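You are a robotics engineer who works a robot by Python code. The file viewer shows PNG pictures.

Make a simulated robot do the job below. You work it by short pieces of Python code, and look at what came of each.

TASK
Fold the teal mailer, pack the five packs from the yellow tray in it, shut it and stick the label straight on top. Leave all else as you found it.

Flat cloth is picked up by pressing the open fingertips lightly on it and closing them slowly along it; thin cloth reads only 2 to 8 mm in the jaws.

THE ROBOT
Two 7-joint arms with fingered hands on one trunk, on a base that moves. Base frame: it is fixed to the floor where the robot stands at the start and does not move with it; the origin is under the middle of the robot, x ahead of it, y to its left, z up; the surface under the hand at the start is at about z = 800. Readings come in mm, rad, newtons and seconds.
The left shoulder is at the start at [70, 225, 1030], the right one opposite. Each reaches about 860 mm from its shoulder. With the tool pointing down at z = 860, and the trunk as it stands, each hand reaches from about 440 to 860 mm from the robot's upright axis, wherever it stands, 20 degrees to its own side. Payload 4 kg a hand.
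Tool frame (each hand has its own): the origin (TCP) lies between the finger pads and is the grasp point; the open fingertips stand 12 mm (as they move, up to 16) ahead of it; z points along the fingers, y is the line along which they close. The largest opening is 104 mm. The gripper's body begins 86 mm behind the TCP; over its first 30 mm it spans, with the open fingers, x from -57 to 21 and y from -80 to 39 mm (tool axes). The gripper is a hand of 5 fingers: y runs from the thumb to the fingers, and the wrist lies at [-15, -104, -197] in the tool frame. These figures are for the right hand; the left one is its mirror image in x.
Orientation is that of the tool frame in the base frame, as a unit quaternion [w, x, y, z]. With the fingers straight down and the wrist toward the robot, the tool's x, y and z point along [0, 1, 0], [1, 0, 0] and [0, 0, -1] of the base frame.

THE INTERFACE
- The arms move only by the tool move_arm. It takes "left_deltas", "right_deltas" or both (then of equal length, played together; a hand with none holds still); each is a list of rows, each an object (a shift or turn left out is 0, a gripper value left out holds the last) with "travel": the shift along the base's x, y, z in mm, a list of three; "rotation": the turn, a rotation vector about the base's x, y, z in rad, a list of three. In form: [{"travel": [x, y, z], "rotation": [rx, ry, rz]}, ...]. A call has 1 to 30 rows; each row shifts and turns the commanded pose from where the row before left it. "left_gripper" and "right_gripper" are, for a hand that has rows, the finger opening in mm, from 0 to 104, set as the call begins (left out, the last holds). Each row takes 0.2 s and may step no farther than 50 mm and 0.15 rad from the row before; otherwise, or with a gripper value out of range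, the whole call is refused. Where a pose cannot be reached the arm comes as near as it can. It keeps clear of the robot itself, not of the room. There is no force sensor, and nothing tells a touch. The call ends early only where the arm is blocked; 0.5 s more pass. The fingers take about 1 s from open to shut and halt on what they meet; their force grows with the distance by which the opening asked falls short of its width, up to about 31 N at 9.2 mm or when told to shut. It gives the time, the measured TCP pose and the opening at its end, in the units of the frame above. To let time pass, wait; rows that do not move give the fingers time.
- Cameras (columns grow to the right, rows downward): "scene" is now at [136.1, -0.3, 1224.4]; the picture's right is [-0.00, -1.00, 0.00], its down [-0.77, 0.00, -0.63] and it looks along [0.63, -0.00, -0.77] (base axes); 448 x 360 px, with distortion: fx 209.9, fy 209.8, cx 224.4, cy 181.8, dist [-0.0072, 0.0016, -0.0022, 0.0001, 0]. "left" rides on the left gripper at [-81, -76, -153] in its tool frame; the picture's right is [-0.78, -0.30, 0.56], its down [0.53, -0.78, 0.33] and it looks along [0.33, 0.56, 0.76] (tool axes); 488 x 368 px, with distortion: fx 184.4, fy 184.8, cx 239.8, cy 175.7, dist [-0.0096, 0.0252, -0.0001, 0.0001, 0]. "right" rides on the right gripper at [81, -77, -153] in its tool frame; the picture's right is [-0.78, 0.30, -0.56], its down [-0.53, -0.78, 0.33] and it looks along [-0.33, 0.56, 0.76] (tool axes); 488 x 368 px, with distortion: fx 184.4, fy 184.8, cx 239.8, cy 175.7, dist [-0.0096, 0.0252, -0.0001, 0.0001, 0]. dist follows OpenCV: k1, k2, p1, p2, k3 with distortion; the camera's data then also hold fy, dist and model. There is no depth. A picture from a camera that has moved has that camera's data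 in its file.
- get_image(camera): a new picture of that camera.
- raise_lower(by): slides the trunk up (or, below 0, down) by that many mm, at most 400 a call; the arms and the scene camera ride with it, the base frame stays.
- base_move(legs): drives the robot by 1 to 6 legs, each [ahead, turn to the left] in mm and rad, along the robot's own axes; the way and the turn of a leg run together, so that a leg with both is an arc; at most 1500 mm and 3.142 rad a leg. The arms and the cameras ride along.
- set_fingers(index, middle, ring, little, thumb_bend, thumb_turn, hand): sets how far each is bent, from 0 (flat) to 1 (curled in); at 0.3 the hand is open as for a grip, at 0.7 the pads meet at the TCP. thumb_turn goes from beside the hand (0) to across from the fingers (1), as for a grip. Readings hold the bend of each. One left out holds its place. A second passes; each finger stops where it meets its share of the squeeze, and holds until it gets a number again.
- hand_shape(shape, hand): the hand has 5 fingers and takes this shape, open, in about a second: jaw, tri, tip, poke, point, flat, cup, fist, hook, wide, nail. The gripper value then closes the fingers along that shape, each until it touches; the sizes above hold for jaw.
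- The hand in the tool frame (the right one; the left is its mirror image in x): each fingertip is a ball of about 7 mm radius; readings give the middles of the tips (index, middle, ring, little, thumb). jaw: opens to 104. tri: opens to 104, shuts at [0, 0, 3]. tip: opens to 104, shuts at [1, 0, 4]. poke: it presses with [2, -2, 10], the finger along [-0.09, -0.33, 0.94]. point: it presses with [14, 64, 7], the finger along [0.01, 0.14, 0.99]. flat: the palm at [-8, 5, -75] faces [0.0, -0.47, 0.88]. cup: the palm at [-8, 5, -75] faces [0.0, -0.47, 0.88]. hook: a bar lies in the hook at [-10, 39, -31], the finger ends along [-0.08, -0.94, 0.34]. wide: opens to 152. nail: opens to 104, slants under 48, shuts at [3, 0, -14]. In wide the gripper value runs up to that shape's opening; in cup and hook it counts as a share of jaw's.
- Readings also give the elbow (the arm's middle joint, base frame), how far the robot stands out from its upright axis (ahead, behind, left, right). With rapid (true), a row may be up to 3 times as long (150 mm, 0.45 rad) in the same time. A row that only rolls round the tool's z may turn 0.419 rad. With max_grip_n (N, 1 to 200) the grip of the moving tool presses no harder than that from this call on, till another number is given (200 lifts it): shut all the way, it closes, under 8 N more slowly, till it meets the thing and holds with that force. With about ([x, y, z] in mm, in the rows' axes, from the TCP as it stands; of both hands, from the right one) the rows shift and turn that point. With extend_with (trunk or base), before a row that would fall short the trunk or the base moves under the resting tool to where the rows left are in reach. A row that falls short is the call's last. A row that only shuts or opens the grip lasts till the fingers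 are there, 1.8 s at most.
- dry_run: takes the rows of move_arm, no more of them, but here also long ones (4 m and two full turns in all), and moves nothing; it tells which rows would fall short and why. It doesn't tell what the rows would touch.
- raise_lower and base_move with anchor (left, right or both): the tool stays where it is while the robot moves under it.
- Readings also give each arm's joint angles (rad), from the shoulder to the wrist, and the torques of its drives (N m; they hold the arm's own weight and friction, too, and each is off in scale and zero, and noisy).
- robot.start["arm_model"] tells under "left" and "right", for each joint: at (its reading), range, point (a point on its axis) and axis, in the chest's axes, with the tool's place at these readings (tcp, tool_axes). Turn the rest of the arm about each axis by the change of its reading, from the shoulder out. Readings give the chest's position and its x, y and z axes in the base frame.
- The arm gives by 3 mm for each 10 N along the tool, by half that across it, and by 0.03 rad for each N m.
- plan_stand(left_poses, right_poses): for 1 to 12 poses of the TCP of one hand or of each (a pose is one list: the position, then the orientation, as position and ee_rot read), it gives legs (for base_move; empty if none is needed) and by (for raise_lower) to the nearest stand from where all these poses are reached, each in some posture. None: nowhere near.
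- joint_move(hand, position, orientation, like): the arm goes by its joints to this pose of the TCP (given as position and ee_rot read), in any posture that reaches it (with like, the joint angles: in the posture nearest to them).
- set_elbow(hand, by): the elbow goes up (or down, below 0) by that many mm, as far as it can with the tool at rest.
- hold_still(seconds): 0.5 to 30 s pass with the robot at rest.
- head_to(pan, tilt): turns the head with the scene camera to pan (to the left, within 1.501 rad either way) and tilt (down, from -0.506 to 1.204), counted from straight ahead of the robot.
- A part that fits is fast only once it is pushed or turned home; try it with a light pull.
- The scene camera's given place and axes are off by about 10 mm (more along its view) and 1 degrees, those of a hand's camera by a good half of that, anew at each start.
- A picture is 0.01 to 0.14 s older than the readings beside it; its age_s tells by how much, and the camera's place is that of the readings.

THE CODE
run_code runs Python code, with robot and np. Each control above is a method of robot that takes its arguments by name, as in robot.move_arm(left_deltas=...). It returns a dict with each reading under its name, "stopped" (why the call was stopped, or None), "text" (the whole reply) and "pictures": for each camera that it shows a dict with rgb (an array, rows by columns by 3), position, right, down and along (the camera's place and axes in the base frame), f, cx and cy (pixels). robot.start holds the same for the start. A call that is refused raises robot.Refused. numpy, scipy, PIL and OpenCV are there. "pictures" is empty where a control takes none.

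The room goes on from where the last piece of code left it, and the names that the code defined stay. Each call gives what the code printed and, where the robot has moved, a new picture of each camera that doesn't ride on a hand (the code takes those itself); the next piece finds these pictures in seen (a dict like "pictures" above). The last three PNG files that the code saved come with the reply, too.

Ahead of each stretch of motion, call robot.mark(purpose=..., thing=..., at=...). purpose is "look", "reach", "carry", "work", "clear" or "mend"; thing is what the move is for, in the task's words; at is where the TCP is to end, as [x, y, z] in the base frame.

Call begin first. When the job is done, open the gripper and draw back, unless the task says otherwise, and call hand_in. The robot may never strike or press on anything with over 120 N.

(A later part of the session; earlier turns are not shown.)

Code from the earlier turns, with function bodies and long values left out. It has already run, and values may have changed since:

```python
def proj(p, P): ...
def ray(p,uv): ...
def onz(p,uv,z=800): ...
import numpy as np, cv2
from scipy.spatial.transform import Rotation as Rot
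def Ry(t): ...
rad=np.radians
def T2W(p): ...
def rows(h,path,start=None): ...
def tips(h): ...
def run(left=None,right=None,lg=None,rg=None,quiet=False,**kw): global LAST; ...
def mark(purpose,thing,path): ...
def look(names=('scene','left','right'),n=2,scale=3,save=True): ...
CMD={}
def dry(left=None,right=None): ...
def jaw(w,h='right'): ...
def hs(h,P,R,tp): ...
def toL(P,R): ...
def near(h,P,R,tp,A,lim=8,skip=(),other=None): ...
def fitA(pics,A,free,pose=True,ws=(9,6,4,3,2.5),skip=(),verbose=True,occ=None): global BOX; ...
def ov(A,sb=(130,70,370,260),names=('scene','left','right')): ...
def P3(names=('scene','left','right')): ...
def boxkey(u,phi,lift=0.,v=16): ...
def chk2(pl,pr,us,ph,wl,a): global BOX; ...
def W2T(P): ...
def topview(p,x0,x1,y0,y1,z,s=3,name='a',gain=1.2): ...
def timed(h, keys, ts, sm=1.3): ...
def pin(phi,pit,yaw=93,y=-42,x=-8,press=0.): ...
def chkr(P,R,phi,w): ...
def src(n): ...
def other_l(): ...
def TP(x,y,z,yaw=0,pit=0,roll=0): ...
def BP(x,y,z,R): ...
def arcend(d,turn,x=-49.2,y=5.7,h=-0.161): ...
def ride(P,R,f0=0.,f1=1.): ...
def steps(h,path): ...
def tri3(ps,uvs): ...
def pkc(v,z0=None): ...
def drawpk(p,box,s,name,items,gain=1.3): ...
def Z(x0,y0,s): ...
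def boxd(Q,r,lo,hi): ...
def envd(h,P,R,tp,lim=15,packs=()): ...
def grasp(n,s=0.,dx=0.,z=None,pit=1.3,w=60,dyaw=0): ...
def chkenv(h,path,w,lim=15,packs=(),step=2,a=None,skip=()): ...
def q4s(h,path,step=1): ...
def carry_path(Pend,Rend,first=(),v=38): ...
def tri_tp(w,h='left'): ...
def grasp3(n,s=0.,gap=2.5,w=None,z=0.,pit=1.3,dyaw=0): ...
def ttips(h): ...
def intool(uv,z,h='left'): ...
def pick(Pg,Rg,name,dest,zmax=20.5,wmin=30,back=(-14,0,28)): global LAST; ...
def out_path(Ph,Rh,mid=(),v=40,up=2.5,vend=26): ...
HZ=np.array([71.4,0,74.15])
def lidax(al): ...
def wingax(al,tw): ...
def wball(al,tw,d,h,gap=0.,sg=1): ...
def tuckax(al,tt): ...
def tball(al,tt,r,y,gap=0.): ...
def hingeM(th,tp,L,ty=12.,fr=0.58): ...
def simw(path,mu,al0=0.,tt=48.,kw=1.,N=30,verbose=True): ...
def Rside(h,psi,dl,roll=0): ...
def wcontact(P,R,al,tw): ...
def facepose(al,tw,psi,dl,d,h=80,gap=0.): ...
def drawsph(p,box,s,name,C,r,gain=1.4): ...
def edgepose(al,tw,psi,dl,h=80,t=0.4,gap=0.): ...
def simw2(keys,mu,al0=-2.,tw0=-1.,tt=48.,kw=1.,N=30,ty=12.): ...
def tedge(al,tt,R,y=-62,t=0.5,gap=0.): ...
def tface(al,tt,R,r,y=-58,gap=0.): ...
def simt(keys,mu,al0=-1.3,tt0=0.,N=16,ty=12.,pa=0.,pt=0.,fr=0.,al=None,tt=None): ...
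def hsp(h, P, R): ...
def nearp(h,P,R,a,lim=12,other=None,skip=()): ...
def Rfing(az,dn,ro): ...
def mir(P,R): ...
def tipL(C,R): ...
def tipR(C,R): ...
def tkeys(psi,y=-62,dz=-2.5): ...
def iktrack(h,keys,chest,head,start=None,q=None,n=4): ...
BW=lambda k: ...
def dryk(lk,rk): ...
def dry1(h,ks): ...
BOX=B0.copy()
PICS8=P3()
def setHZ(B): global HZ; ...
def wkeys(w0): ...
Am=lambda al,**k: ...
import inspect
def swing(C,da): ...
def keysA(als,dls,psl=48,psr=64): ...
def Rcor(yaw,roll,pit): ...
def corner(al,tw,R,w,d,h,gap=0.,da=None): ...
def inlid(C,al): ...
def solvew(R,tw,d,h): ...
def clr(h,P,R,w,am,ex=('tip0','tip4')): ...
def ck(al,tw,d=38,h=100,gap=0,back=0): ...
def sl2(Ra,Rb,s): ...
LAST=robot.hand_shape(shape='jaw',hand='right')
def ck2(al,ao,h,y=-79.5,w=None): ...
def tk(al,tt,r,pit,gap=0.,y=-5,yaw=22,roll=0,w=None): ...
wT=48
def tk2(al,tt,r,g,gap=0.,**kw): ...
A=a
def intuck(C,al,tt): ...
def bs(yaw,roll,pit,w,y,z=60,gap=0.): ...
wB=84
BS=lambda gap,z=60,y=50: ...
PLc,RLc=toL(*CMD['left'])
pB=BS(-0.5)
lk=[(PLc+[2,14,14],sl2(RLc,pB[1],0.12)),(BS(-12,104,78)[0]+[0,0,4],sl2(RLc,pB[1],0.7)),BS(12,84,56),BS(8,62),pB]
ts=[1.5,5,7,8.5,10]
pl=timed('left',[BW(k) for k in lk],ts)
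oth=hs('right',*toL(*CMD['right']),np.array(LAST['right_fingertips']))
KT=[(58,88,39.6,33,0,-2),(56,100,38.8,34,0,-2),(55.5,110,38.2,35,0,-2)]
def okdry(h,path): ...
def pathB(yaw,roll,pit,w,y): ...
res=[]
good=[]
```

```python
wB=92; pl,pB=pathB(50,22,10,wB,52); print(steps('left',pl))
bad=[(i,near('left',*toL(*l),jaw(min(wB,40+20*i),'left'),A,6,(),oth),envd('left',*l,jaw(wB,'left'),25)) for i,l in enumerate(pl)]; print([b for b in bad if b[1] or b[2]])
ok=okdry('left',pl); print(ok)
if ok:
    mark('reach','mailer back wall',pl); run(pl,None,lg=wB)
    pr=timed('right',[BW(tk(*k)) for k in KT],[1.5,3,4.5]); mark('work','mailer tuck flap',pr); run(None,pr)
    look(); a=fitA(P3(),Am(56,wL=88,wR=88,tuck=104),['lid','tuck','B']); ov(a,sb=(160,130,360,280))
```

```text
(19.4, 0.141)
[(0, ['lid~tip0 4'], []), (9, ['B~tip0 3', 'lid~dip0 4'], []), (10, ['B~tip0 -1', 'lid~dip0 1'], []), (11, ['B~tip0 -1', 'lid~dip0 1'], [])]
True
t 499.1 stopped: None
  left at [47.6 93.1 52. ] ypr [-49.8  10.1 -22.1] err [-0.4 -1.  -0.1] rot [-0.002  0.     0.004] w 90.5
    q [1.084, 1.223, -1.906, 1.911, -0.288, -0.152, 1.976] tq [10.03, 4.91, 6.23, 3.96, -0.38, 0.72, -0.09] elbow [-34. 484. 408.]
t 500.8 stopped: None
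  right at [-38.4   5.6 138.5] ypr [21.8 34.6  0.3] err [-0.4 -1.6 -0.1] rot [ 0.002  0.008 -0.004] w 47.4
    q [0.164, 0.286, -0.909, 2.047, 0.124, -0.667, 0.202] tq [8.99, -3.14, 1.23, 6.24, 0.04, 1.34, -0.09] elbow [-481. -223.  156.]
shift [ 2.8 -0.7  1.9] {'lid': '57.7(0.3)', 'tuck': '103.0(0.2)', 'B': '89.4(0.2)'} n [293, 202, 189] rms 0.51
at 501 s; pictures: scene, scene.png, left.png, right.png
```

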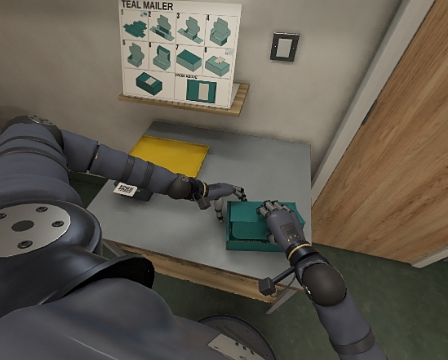

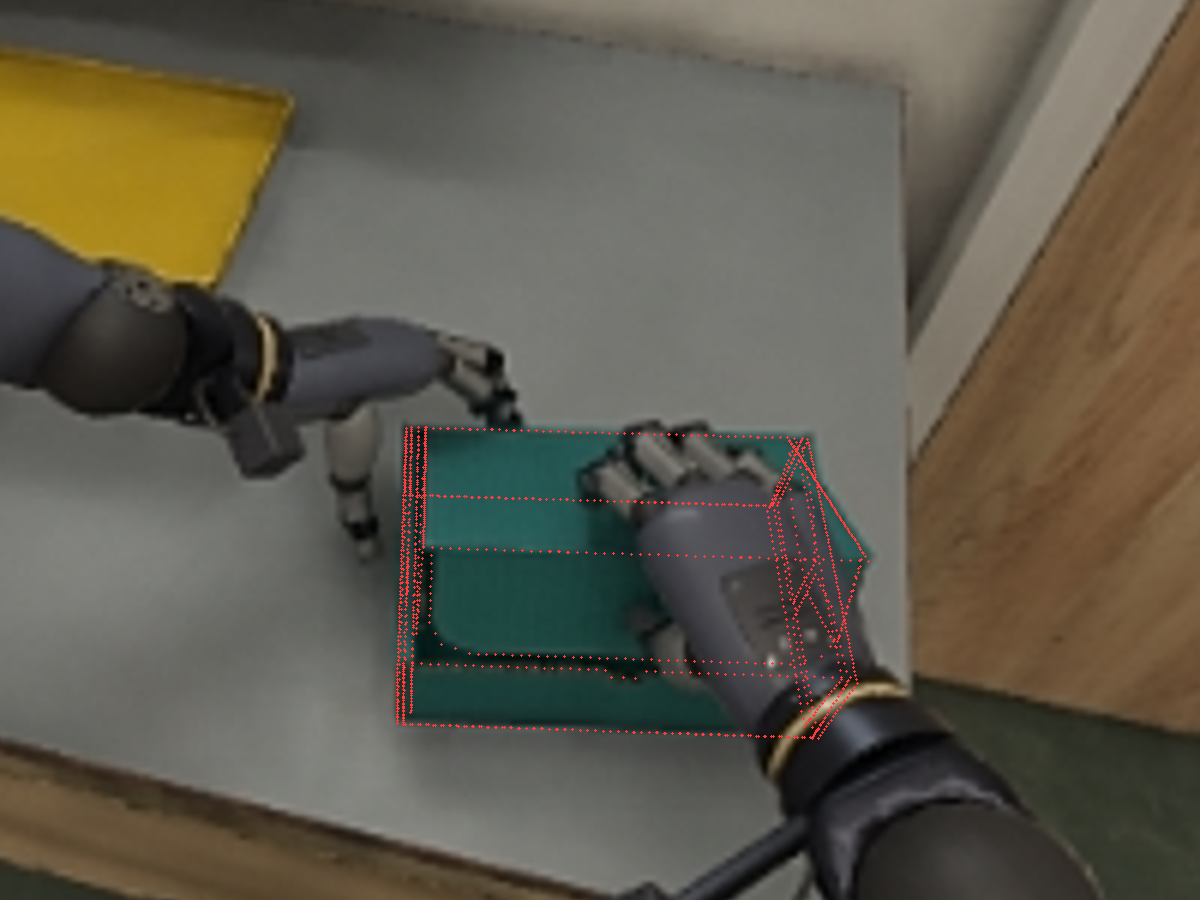

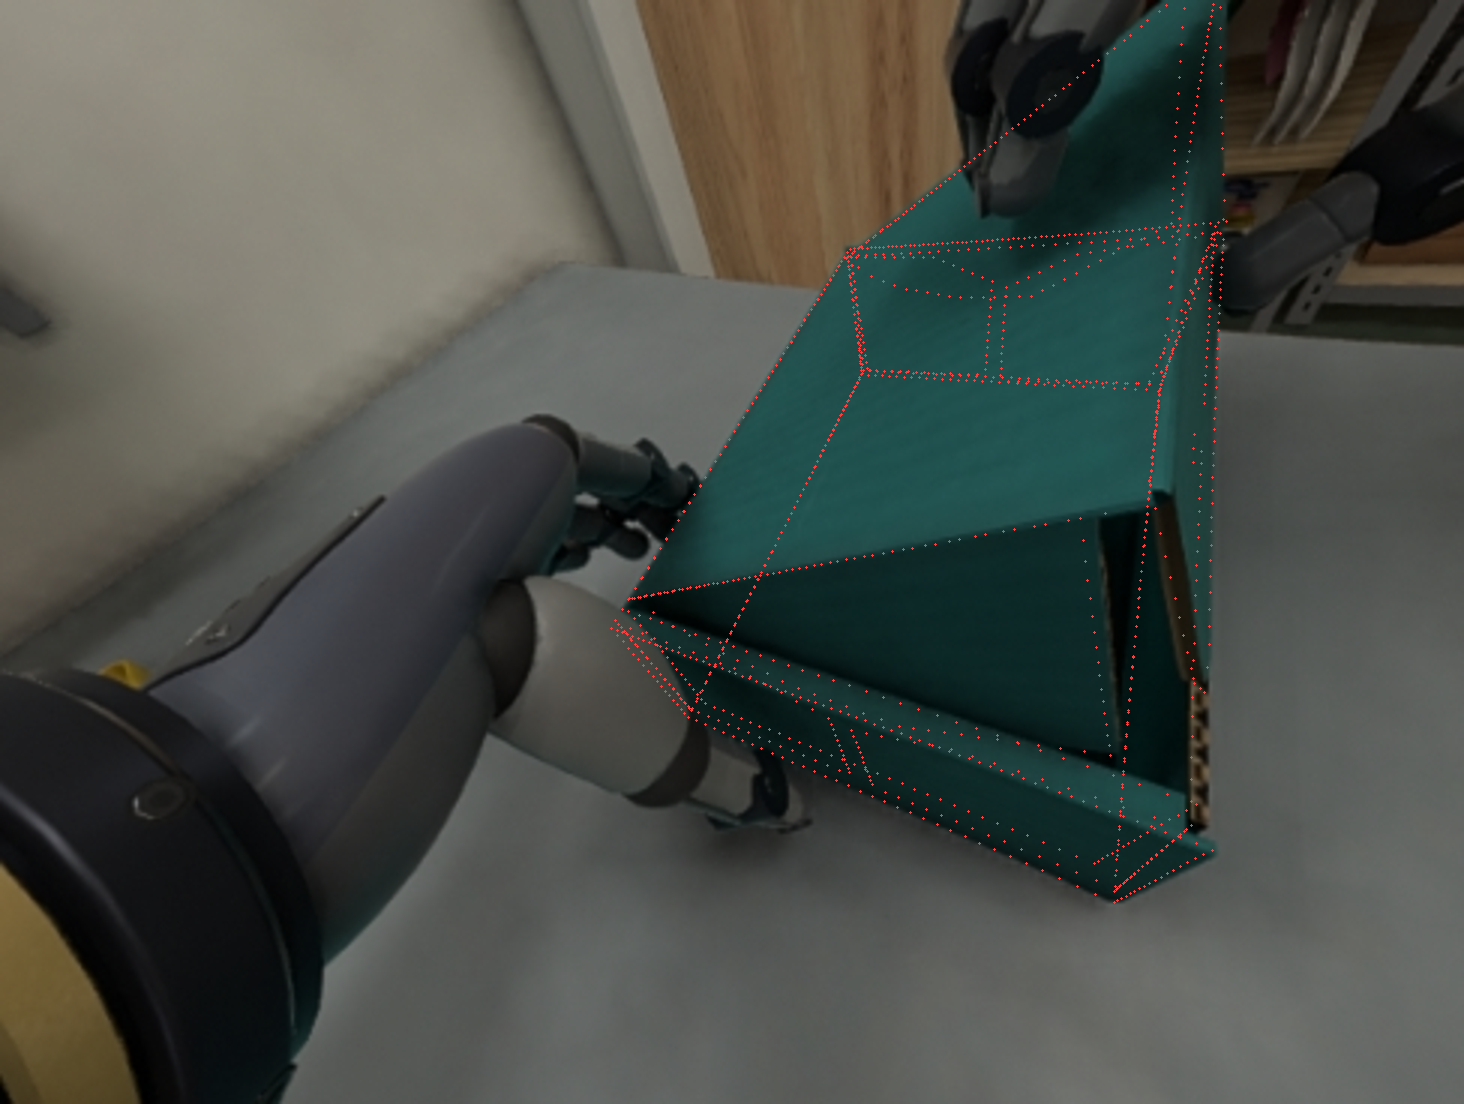

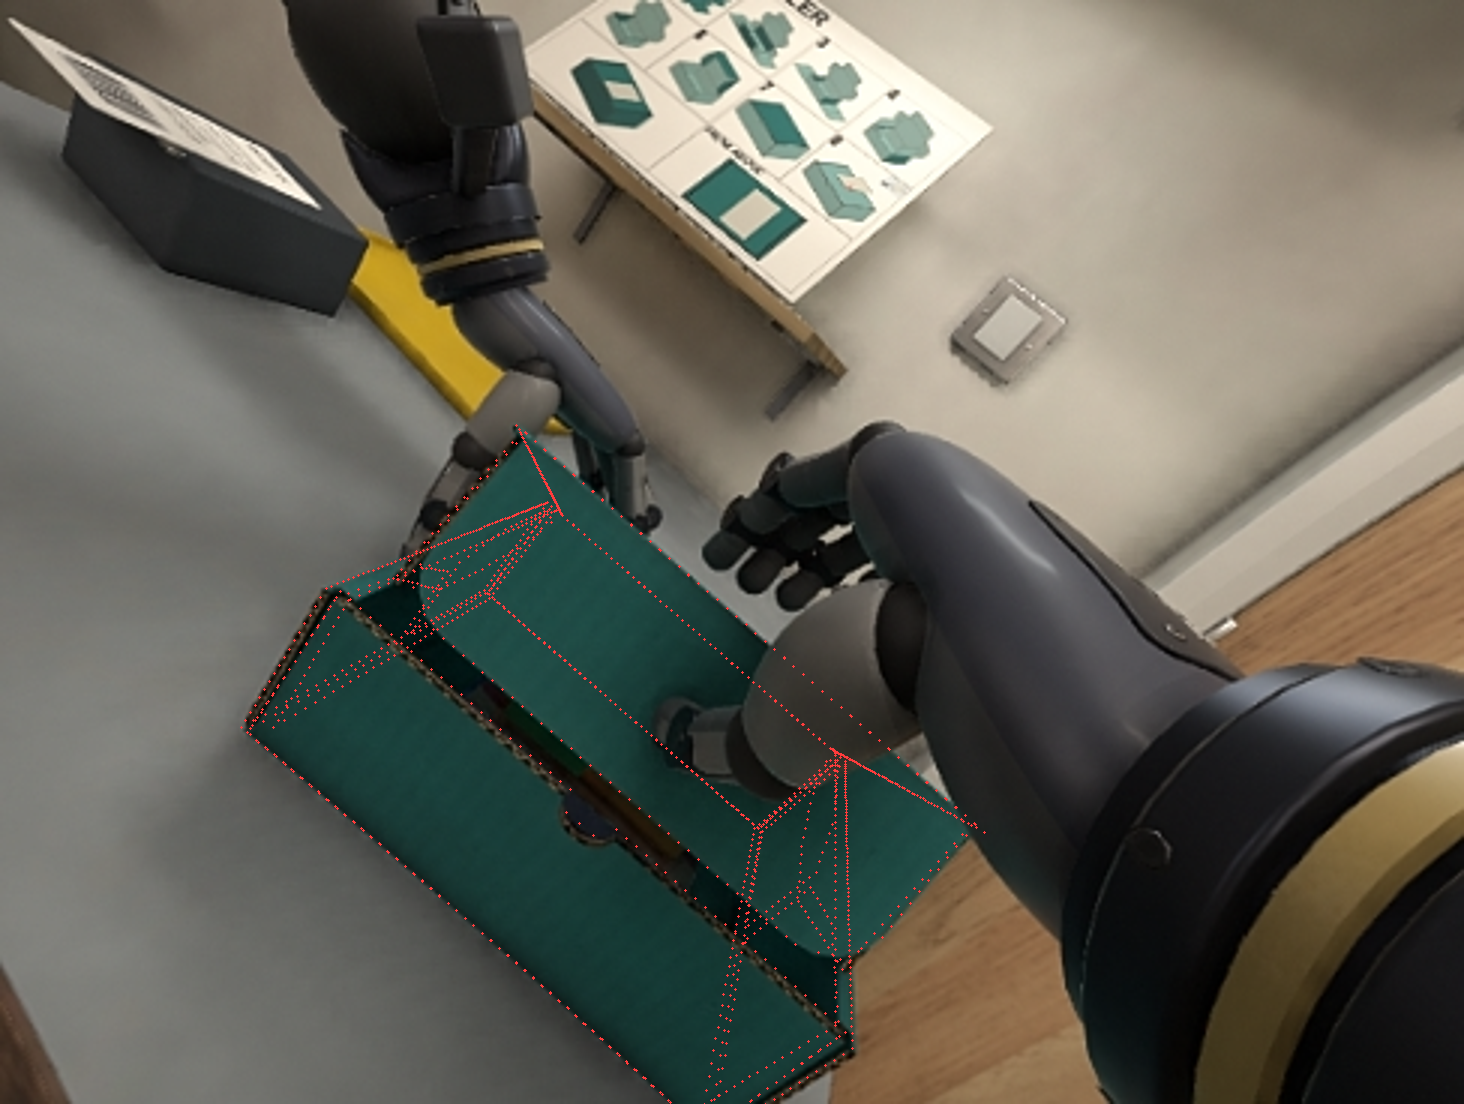

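```python
PICS10=P3()
A=a; setHZ(A['B']); al1=A['lid']-(90-A['B']); print(al1,HZ,BOX)
PRc,RRc=toL(*CMD['right']); Tc=PRc+RRc@jaw(wT,'right')[4]; r0,off,y0=intuck(Tc,al1,A['tuck']); print('cmd thumb',r0,off,y0,'meas',intuck(tips('right')[4],al1,A['tuck']),inlid(tips('right')[0],al1).round())
def tk3(al,tt,r,pit):
    R=Rcor(20,0,pit); return tball(al,tt,r,y0,off-8.15)-R@jaw(wT,'right')[4],R
KT=[(57.5,110,r0-0.6,35),(61,111,r0-0.8,35),(66,110,r0-1,35)]
for k in KT:
    p=tk3(*k); am=Am(k[0],tuck=k[1]); H,v,m=tuckax(k[0],k[1]); print(k,p[0].round(1),'tip',(H+67.4*v).round(1),inlid(jaw(wT,'right')@p[1].T+p[0],k[0])[:2].round().tolist(),near('right',*p,jaw(wT,'right'),am,8,(),hs('left',*toL(*CMD['left']),jaw(wB,'left'))))
print(PRc)
```

```text
57.10559794050063 [72.182  0.    74.146] [ 495.407 -131.2    800.5      0.04 ]
cmd thumb 36.1 6.9 0.8 meas [36.8  6.7 -1.2] [[ 18.  23. 118.]]
(57.5, 110, np.float64(35.5), 35) [-36.7   9.2 136.2] tip [-59.9   0.   83.2] [[19.0, 24.0, 113.0], [22.0, 8.0, 108.0]] ['tuck~tip4 -2']
(61, 111, np.float64(35.300000000000004), 35) [-38.4   9.2 128.1] tip [-59.    0.   74.9] [[18.0, 24.0, 109.0], [21.0, 8.0, 104.0]] ['tuck~tip4 -2']
(66, 110, np.float64(35.1), 35) [-41.4   9.2 116.6] tip [-59.8   0.   63.6] [[16.0, 24.0, 106.0], [18.0, 8.0, 100.0]] ['lid~tip0 8', 'tuck~tip4 -2']
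[-40.533   9.253 138.607]
at 501 s; pictures: none, as the robot has not moved
```

```python
wT=39
KT=[(57.5,109.5,r0-0.6,35),(61,110,r0-0.8,35),(66.5,108.5,r0-1,36)]
for k in KT:
    p=tk3(*k); am=Am(k[0],tuck=k[1]); print(k,p[0].round(1),inlid(jaw(wT,'right')@p[1].T+p[0],k[0])[:2].round().tolist(),near('right',*p,jaw(wT,'right'),am,10))
pr=timed('right',[BW(tk3(*k)) for k in KT],[1.5,3,5]); mark('work','mailer tuck flap',pr); run(None,pr,rg=wT)
look(); a=fitA(P3(),Am(66,wL=88,wR=88,tuck=107),['lid','tuck','B']); ov(a,sb=(160,130,360,280))
```

```text
(57.5, 109.5, np.float64(35.5), 35) [-40.4   7.9 133.8] [[11.0, 22.0, 117.0], [14.0, 6.0, 111.0]] ['lid~tip0 3', 'tuck~tip4 -2']
(61, 110, np.float64(35.300000000000004), 35) [-42.4   7.9 125.8] [[10.0, 22.0, 114.0], [13.0, 6.0, 108.0]] ['lid~tip0 2', 'tuck~tip4 -2']
(66.5, 108.5, np.float64(35.1), 36) [-46.2   7.8 113.6] [[8.0, 21.0, 111.0], [11.0, 6.0, 105.0]] ['lid~tip0 0', 'tuck~tip4 -2']
t 502.4 stopped: None
  right at [-44.4   4.9 117.1] ypr [19.8 36.  -0.1] err [ 1.8 -2.9  3.5] rot [-0.001 -0.    -0.003] w 39.4
    q [0.117, 0.305, -0.909, 2.002, 0.098, -0.557, 0.194] tq [6.63, -1.64, 0.87, 5.43, -0.04, 0.63, -0.16] elbow [-505. -203.  157.]
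shift [-0.9 -0.1  0.2] {'lid': '63.9(0.2)', 'tuck': '106.5(0.3)', 'B': '89.8(0.1)'} n [311, 197, 172] rms 0.55
at 502 s; pictures: scene, scene.png, left.png, right.png
```

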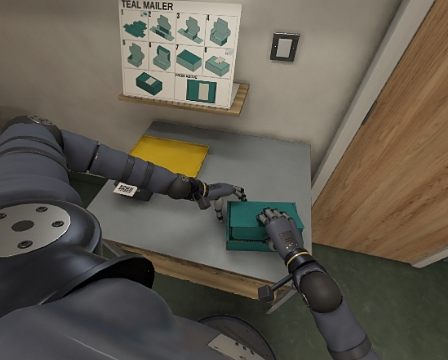

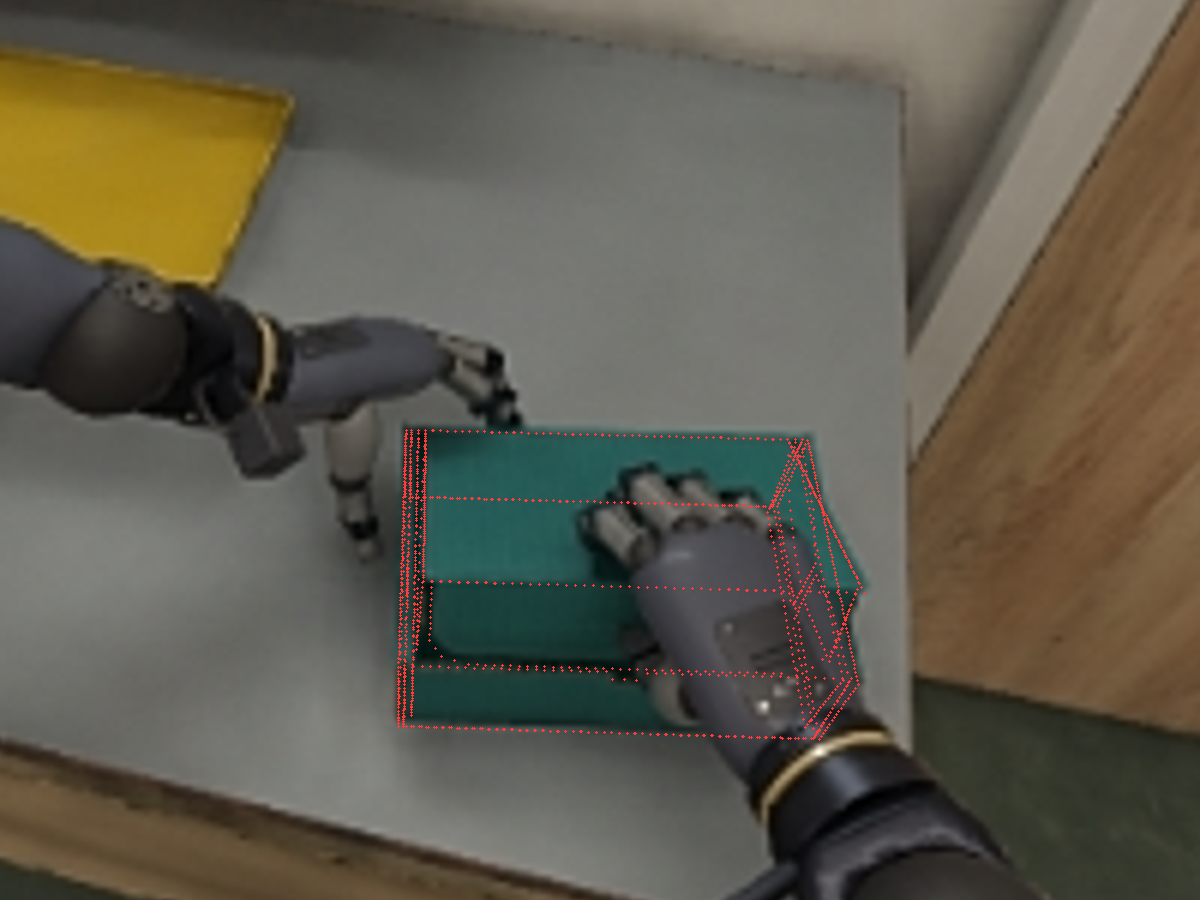

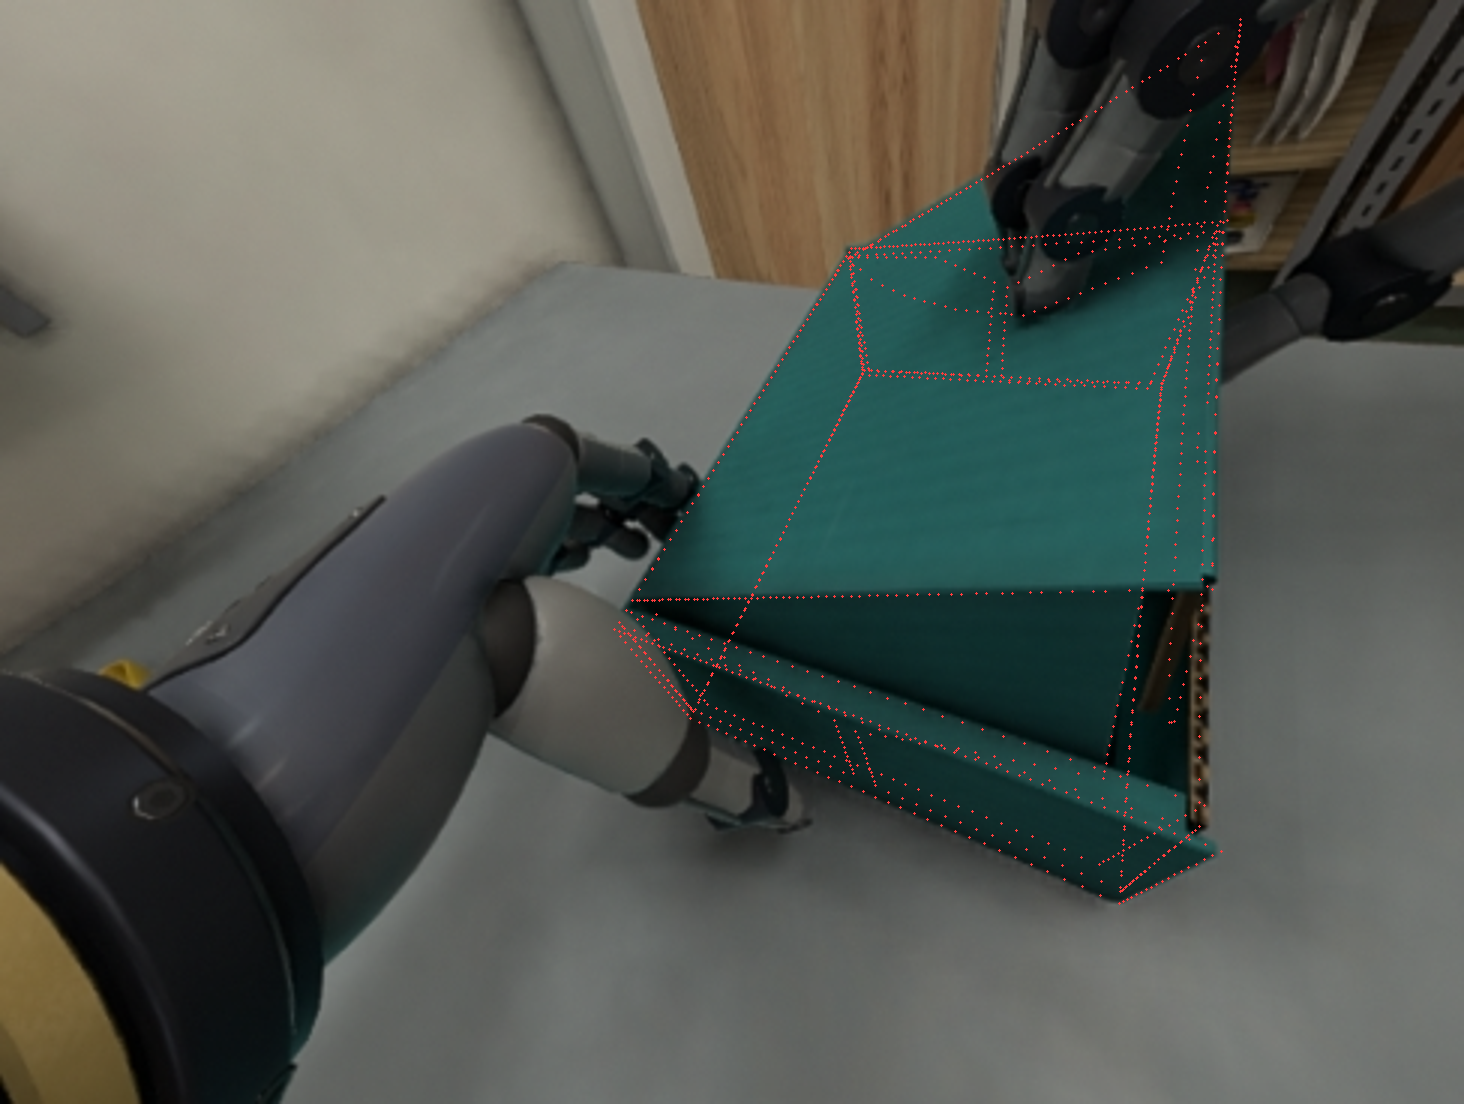

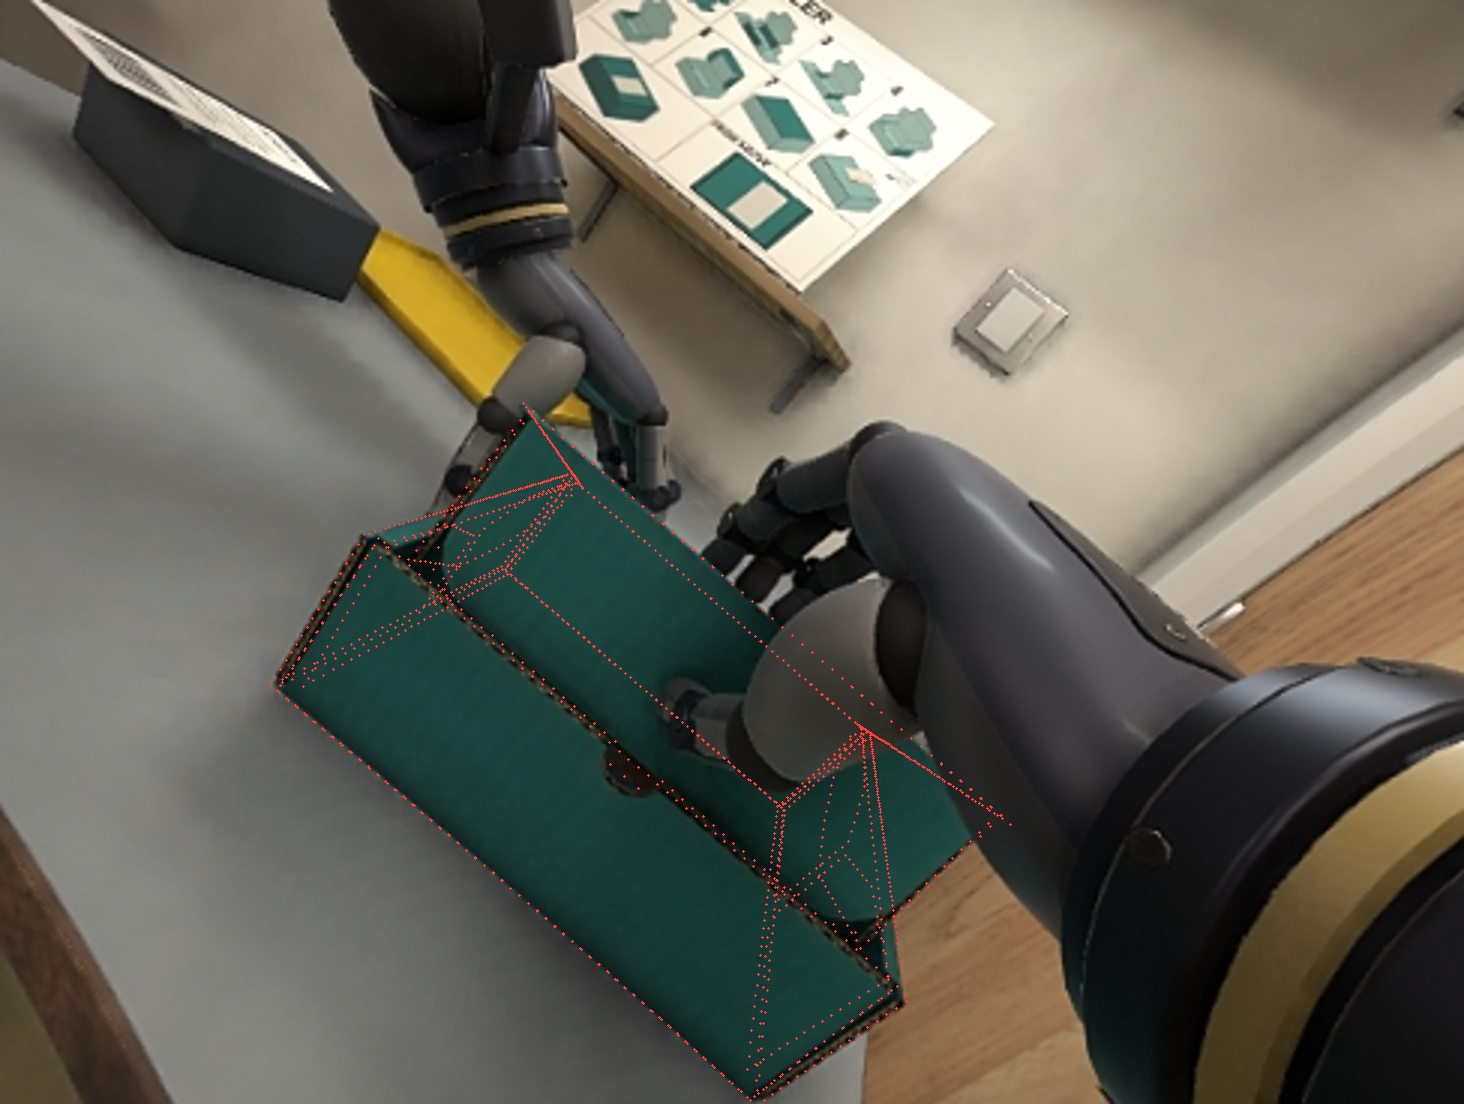

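```python
A=a; setHZ(A['B']); al1=A['lid']-(90-A['B'])
PRc,RRc=toL(*CMD['right']); I0=inlid(PRc+RRc@jaw(wT,'right')[0],66.5)[0]; print(I0, inlid(tips('right')[0],al1).round(1))
def ik_(al,pit,h=None,yaw=20):
    R=Rcor(yaw,0,pit); return HZ+Ry(rad(-al))@np.array([8.2,I0[1],h or I0[2]])-R@jaw(wT,'right')[0],R
KI=[(70,36,111),(75,25,111.5),(83,14,112.5),(92,10,113)]
for k in KI:
    p=ik_(*k); tt=np.interp(k[0],[66,70,75,83,92],[104,103,101,96,89]); print(k,p[0].round(1),near('right',*p,jaw(wT,'right'),Am(k[0],tuck=tt),10,(),hs('left',*toL(*CMD['left']),jaw(wB,'left'))))
pr=timed('right',[BW(ik_(*k)) for k in KI],[1.5,3.5,6,9]); print(steps('right',pr)); dry(None,pr)
```

```text
[  8.98   21.657 109.626] [[  9.3  19.2 108.9]]
(70, 36, 111) [-49.8   8.  107.3] ['F~tip4 9', 'lid~tip0 0', 'tuck~tip4 -3']
(75, 25, 111.5) [-55.7   7.3 103.1] ['lid~tip0 0', 'tuck~tip4 5']
(83, 14, 112.5) [-61.8   7.   93.2] ['lid~tip0 0']
(92, 10, 113) [-64.5   6.9  77.4] ['lid~tip1 -1']
(5.3, 0.094)
dry 11 rows: every row is in reach
at 502 s; pictures: scene
```

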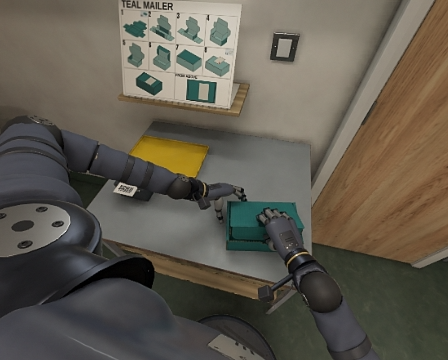

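```python
tq0=np.array(LAST['right_joint torques'])
mark('work','mailer lid',pr); run(None,pr)
look(); a=fitA(P3(),Am(89,wL=88,wR=88,tuck=91),['lid','B','F']); ov(a,sb=(160,130,360,280))
```

```text
t 504.7 stopped: None
  right at [-63.    6.1  80.3] ypr [20.2 10.3 -0. ] err [ 1.4 -0.9  2.9] rot [ 0.002 -0.006  0.003] w 38.9
    q [0.279, 0.211, -0.969, 1.967, 0.22, -1.121, 0.195] tq [6.94, -2.66, 0.7, 5.07, 0.16, 0.27, -0.07] elbow [-445. -201.  163.]
shift [-3.5  0.8  1.4] {'lid': '90.2(0.2)', 'B': '90.1(0.2)', 'F': '92.5(0.2)'} n [323, 209, 231] rms 0.52
at 505 s; pictures: scene, scene.png, left.png, right.png
```

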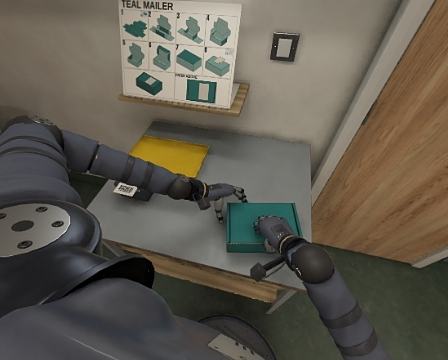

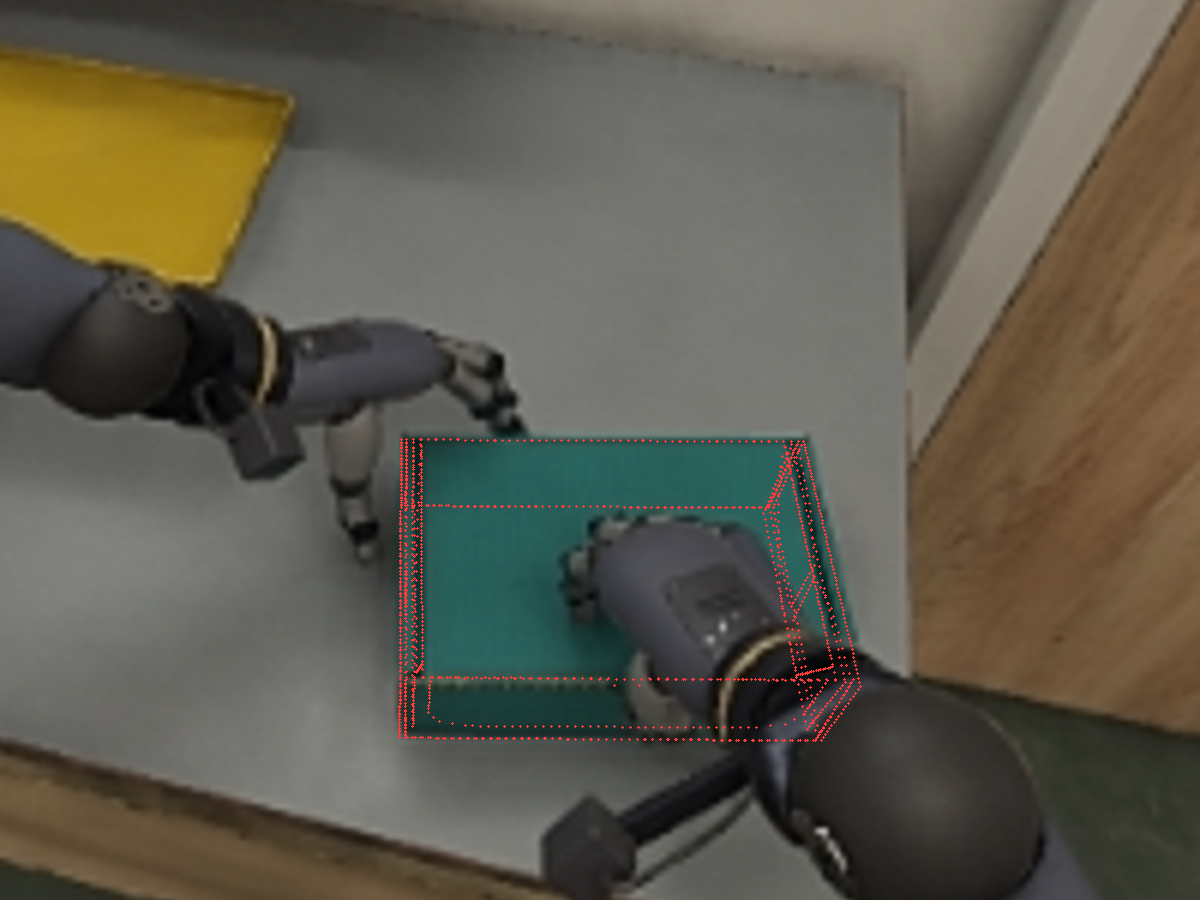

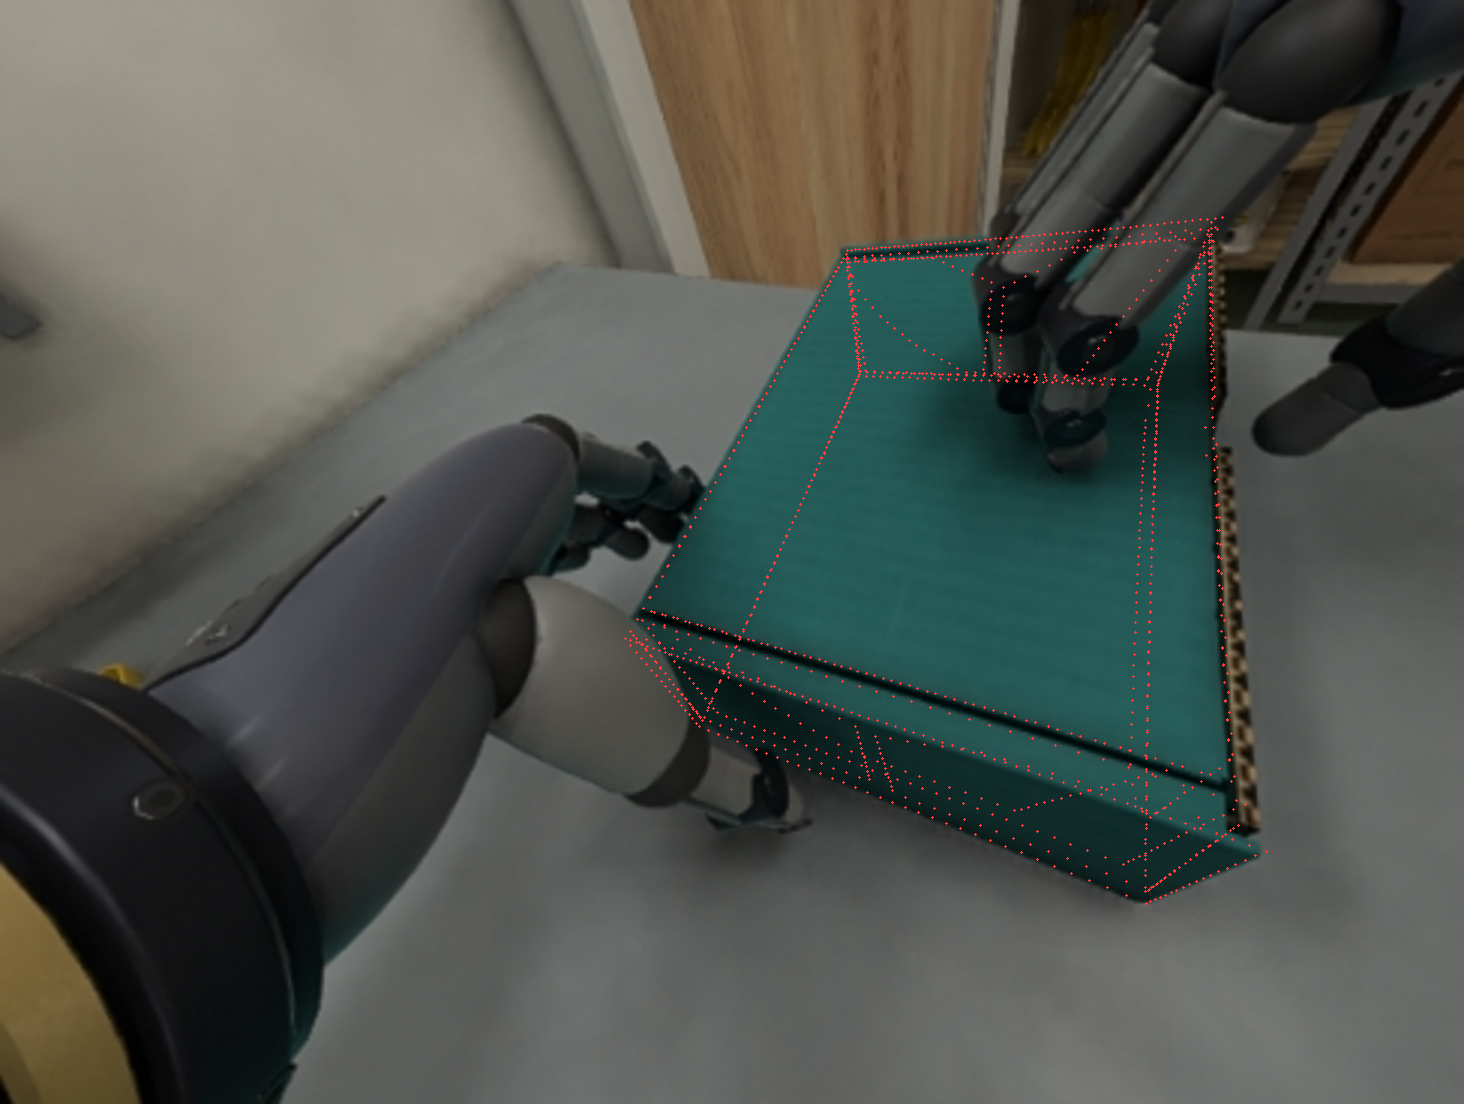

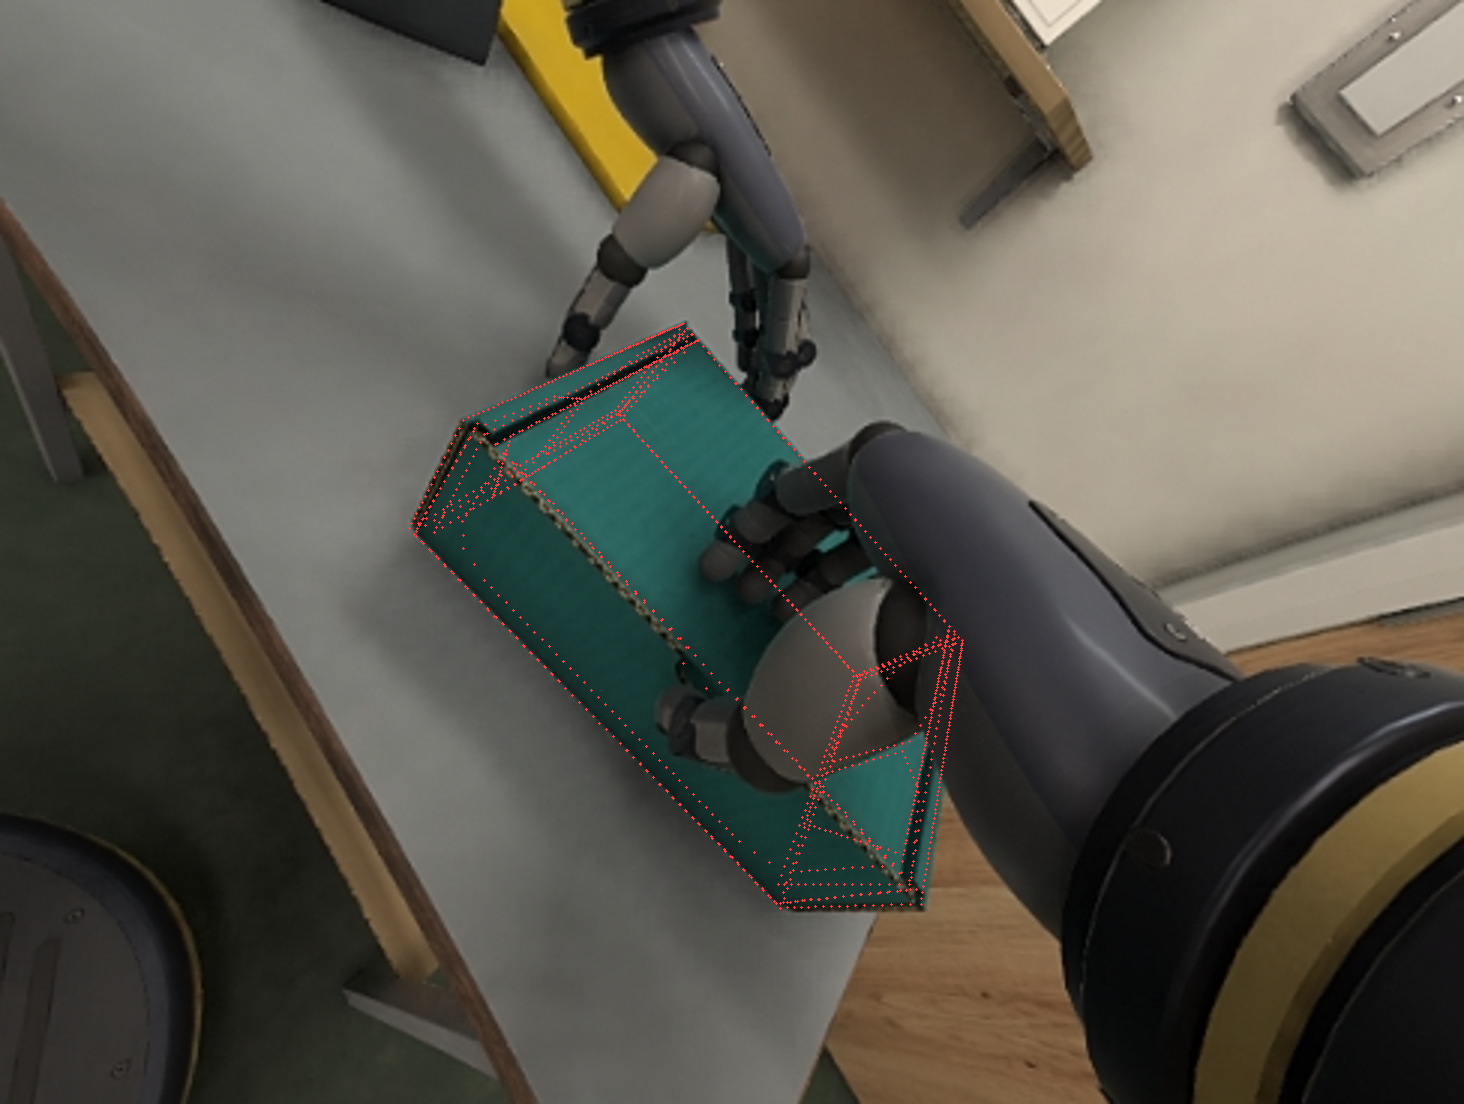

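```python
A=a; PICS11=P3()
from PIL import Image, ImageDraw
def crop(p,box,s,gain=1.0):
    im=np.clip(255*(p['rgb']/255.*gain)**0.85,0,255).astype(np.uint8); x0,y0,x1,y1=[int(round(v)) for v in box]
    return Image.fromarray(im).crop((x0,y0,x1,y1)).resize(((x1-x0)*s,(y1-y0)*s),Image.BICUBIC)
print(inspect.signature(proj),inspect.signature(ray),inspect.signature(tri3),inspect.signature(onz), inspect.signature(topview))
cands=[]
for nm_ in [k for k in globals() if k.startswith('PICS')]:
    v=globals()[nm_]
    try:
        ps=list(v.values()) if isinstance(v,dict) else list(v)
        for i,p in enumerate(ps):
            c=T2W((195,660,70)); uv=np.ravel(proj(p,c)); d=(c-np.array(p['position']))@np.array(p['along']); H_,W_=p['rgb'].shape[:2]
            if d>0 and 5<uv[0]<W_-5 and 5<uv[1]<H_-5: cands.append((nm_,i,p,uv,np.linalg.norm(c-p['position']))); print(nm_,i,uv.round(),round(cands[-1][4]),W2T(p['position']).round())
    except Exception as e: print(nm_,e)
```

```text
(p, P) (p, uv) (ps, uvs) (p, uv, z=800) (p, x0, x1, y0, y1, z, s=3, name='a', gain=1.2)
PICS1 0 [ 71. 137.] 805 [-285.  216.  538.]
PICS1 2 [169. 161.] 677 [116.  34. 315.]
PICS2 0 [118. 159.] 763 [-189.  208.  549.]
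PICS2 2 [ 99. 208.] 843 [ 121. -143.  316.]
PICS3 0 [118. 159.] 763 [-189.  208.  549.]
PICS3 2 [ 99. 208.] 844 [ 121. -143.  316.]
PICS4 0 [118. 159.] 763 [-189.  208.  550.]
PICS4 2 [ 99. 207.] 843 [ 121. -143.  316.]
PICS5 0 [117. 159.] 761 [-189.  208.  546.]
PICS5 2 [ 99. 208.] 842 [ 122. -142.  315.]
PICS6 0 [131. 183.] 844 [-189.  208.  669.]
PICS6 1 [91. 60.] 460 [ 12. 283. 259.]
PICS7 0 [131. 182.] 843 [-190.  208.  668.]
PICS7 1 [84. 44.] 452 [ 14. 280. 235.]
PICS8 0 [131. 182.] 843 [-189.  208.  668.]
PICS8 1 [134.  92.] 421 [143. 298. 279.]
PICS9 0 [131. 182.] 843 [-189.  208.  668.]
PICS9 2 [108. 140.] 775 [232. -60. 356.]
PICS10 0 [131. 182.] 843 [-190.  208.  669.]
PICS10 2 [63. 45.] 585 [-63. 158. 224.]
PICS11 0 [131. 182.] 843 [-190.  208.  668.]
at 505 s; pictures: none, as the robot has not moved
```

```python
def grid(im,box,s,step=10):
    d=ImageDraw.Draw(im); x0,y0,x1,y1=box
    for x in range((x0//step+1)*step,x1,step): d.line([((x-x0+.5)*s,0),((x-x0+.5)*s,8)],fill=(255,0,0)); d.text(((x-x0+.5)*s+2,8),str(x),fill=(255,255,0))
    for y in range((y0//step+1)*step,y1,step): d.line([(0,(y-y0+.5)*s),(8,(y-y0+.5)*s)],fill=(255,0,0)); d.text((10,(y-y0+.5)*s-5),str(y),fill=(255,255,0))
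    return im
b=(0,0,130,115); grid(crop(PICS10[2],b,10,1.3),b,10).save('a.png')
b=(60,30,200,150); grid(crop(PICS8[1],b,9,1.3),b,9).save('b.png')
b=(100,155,170,215); grid(crop(PICS10[0],b,16,1.2),b,16).save('c.png')
```

```text
at 505 s; pictures: a.png, b.png, c.png
```

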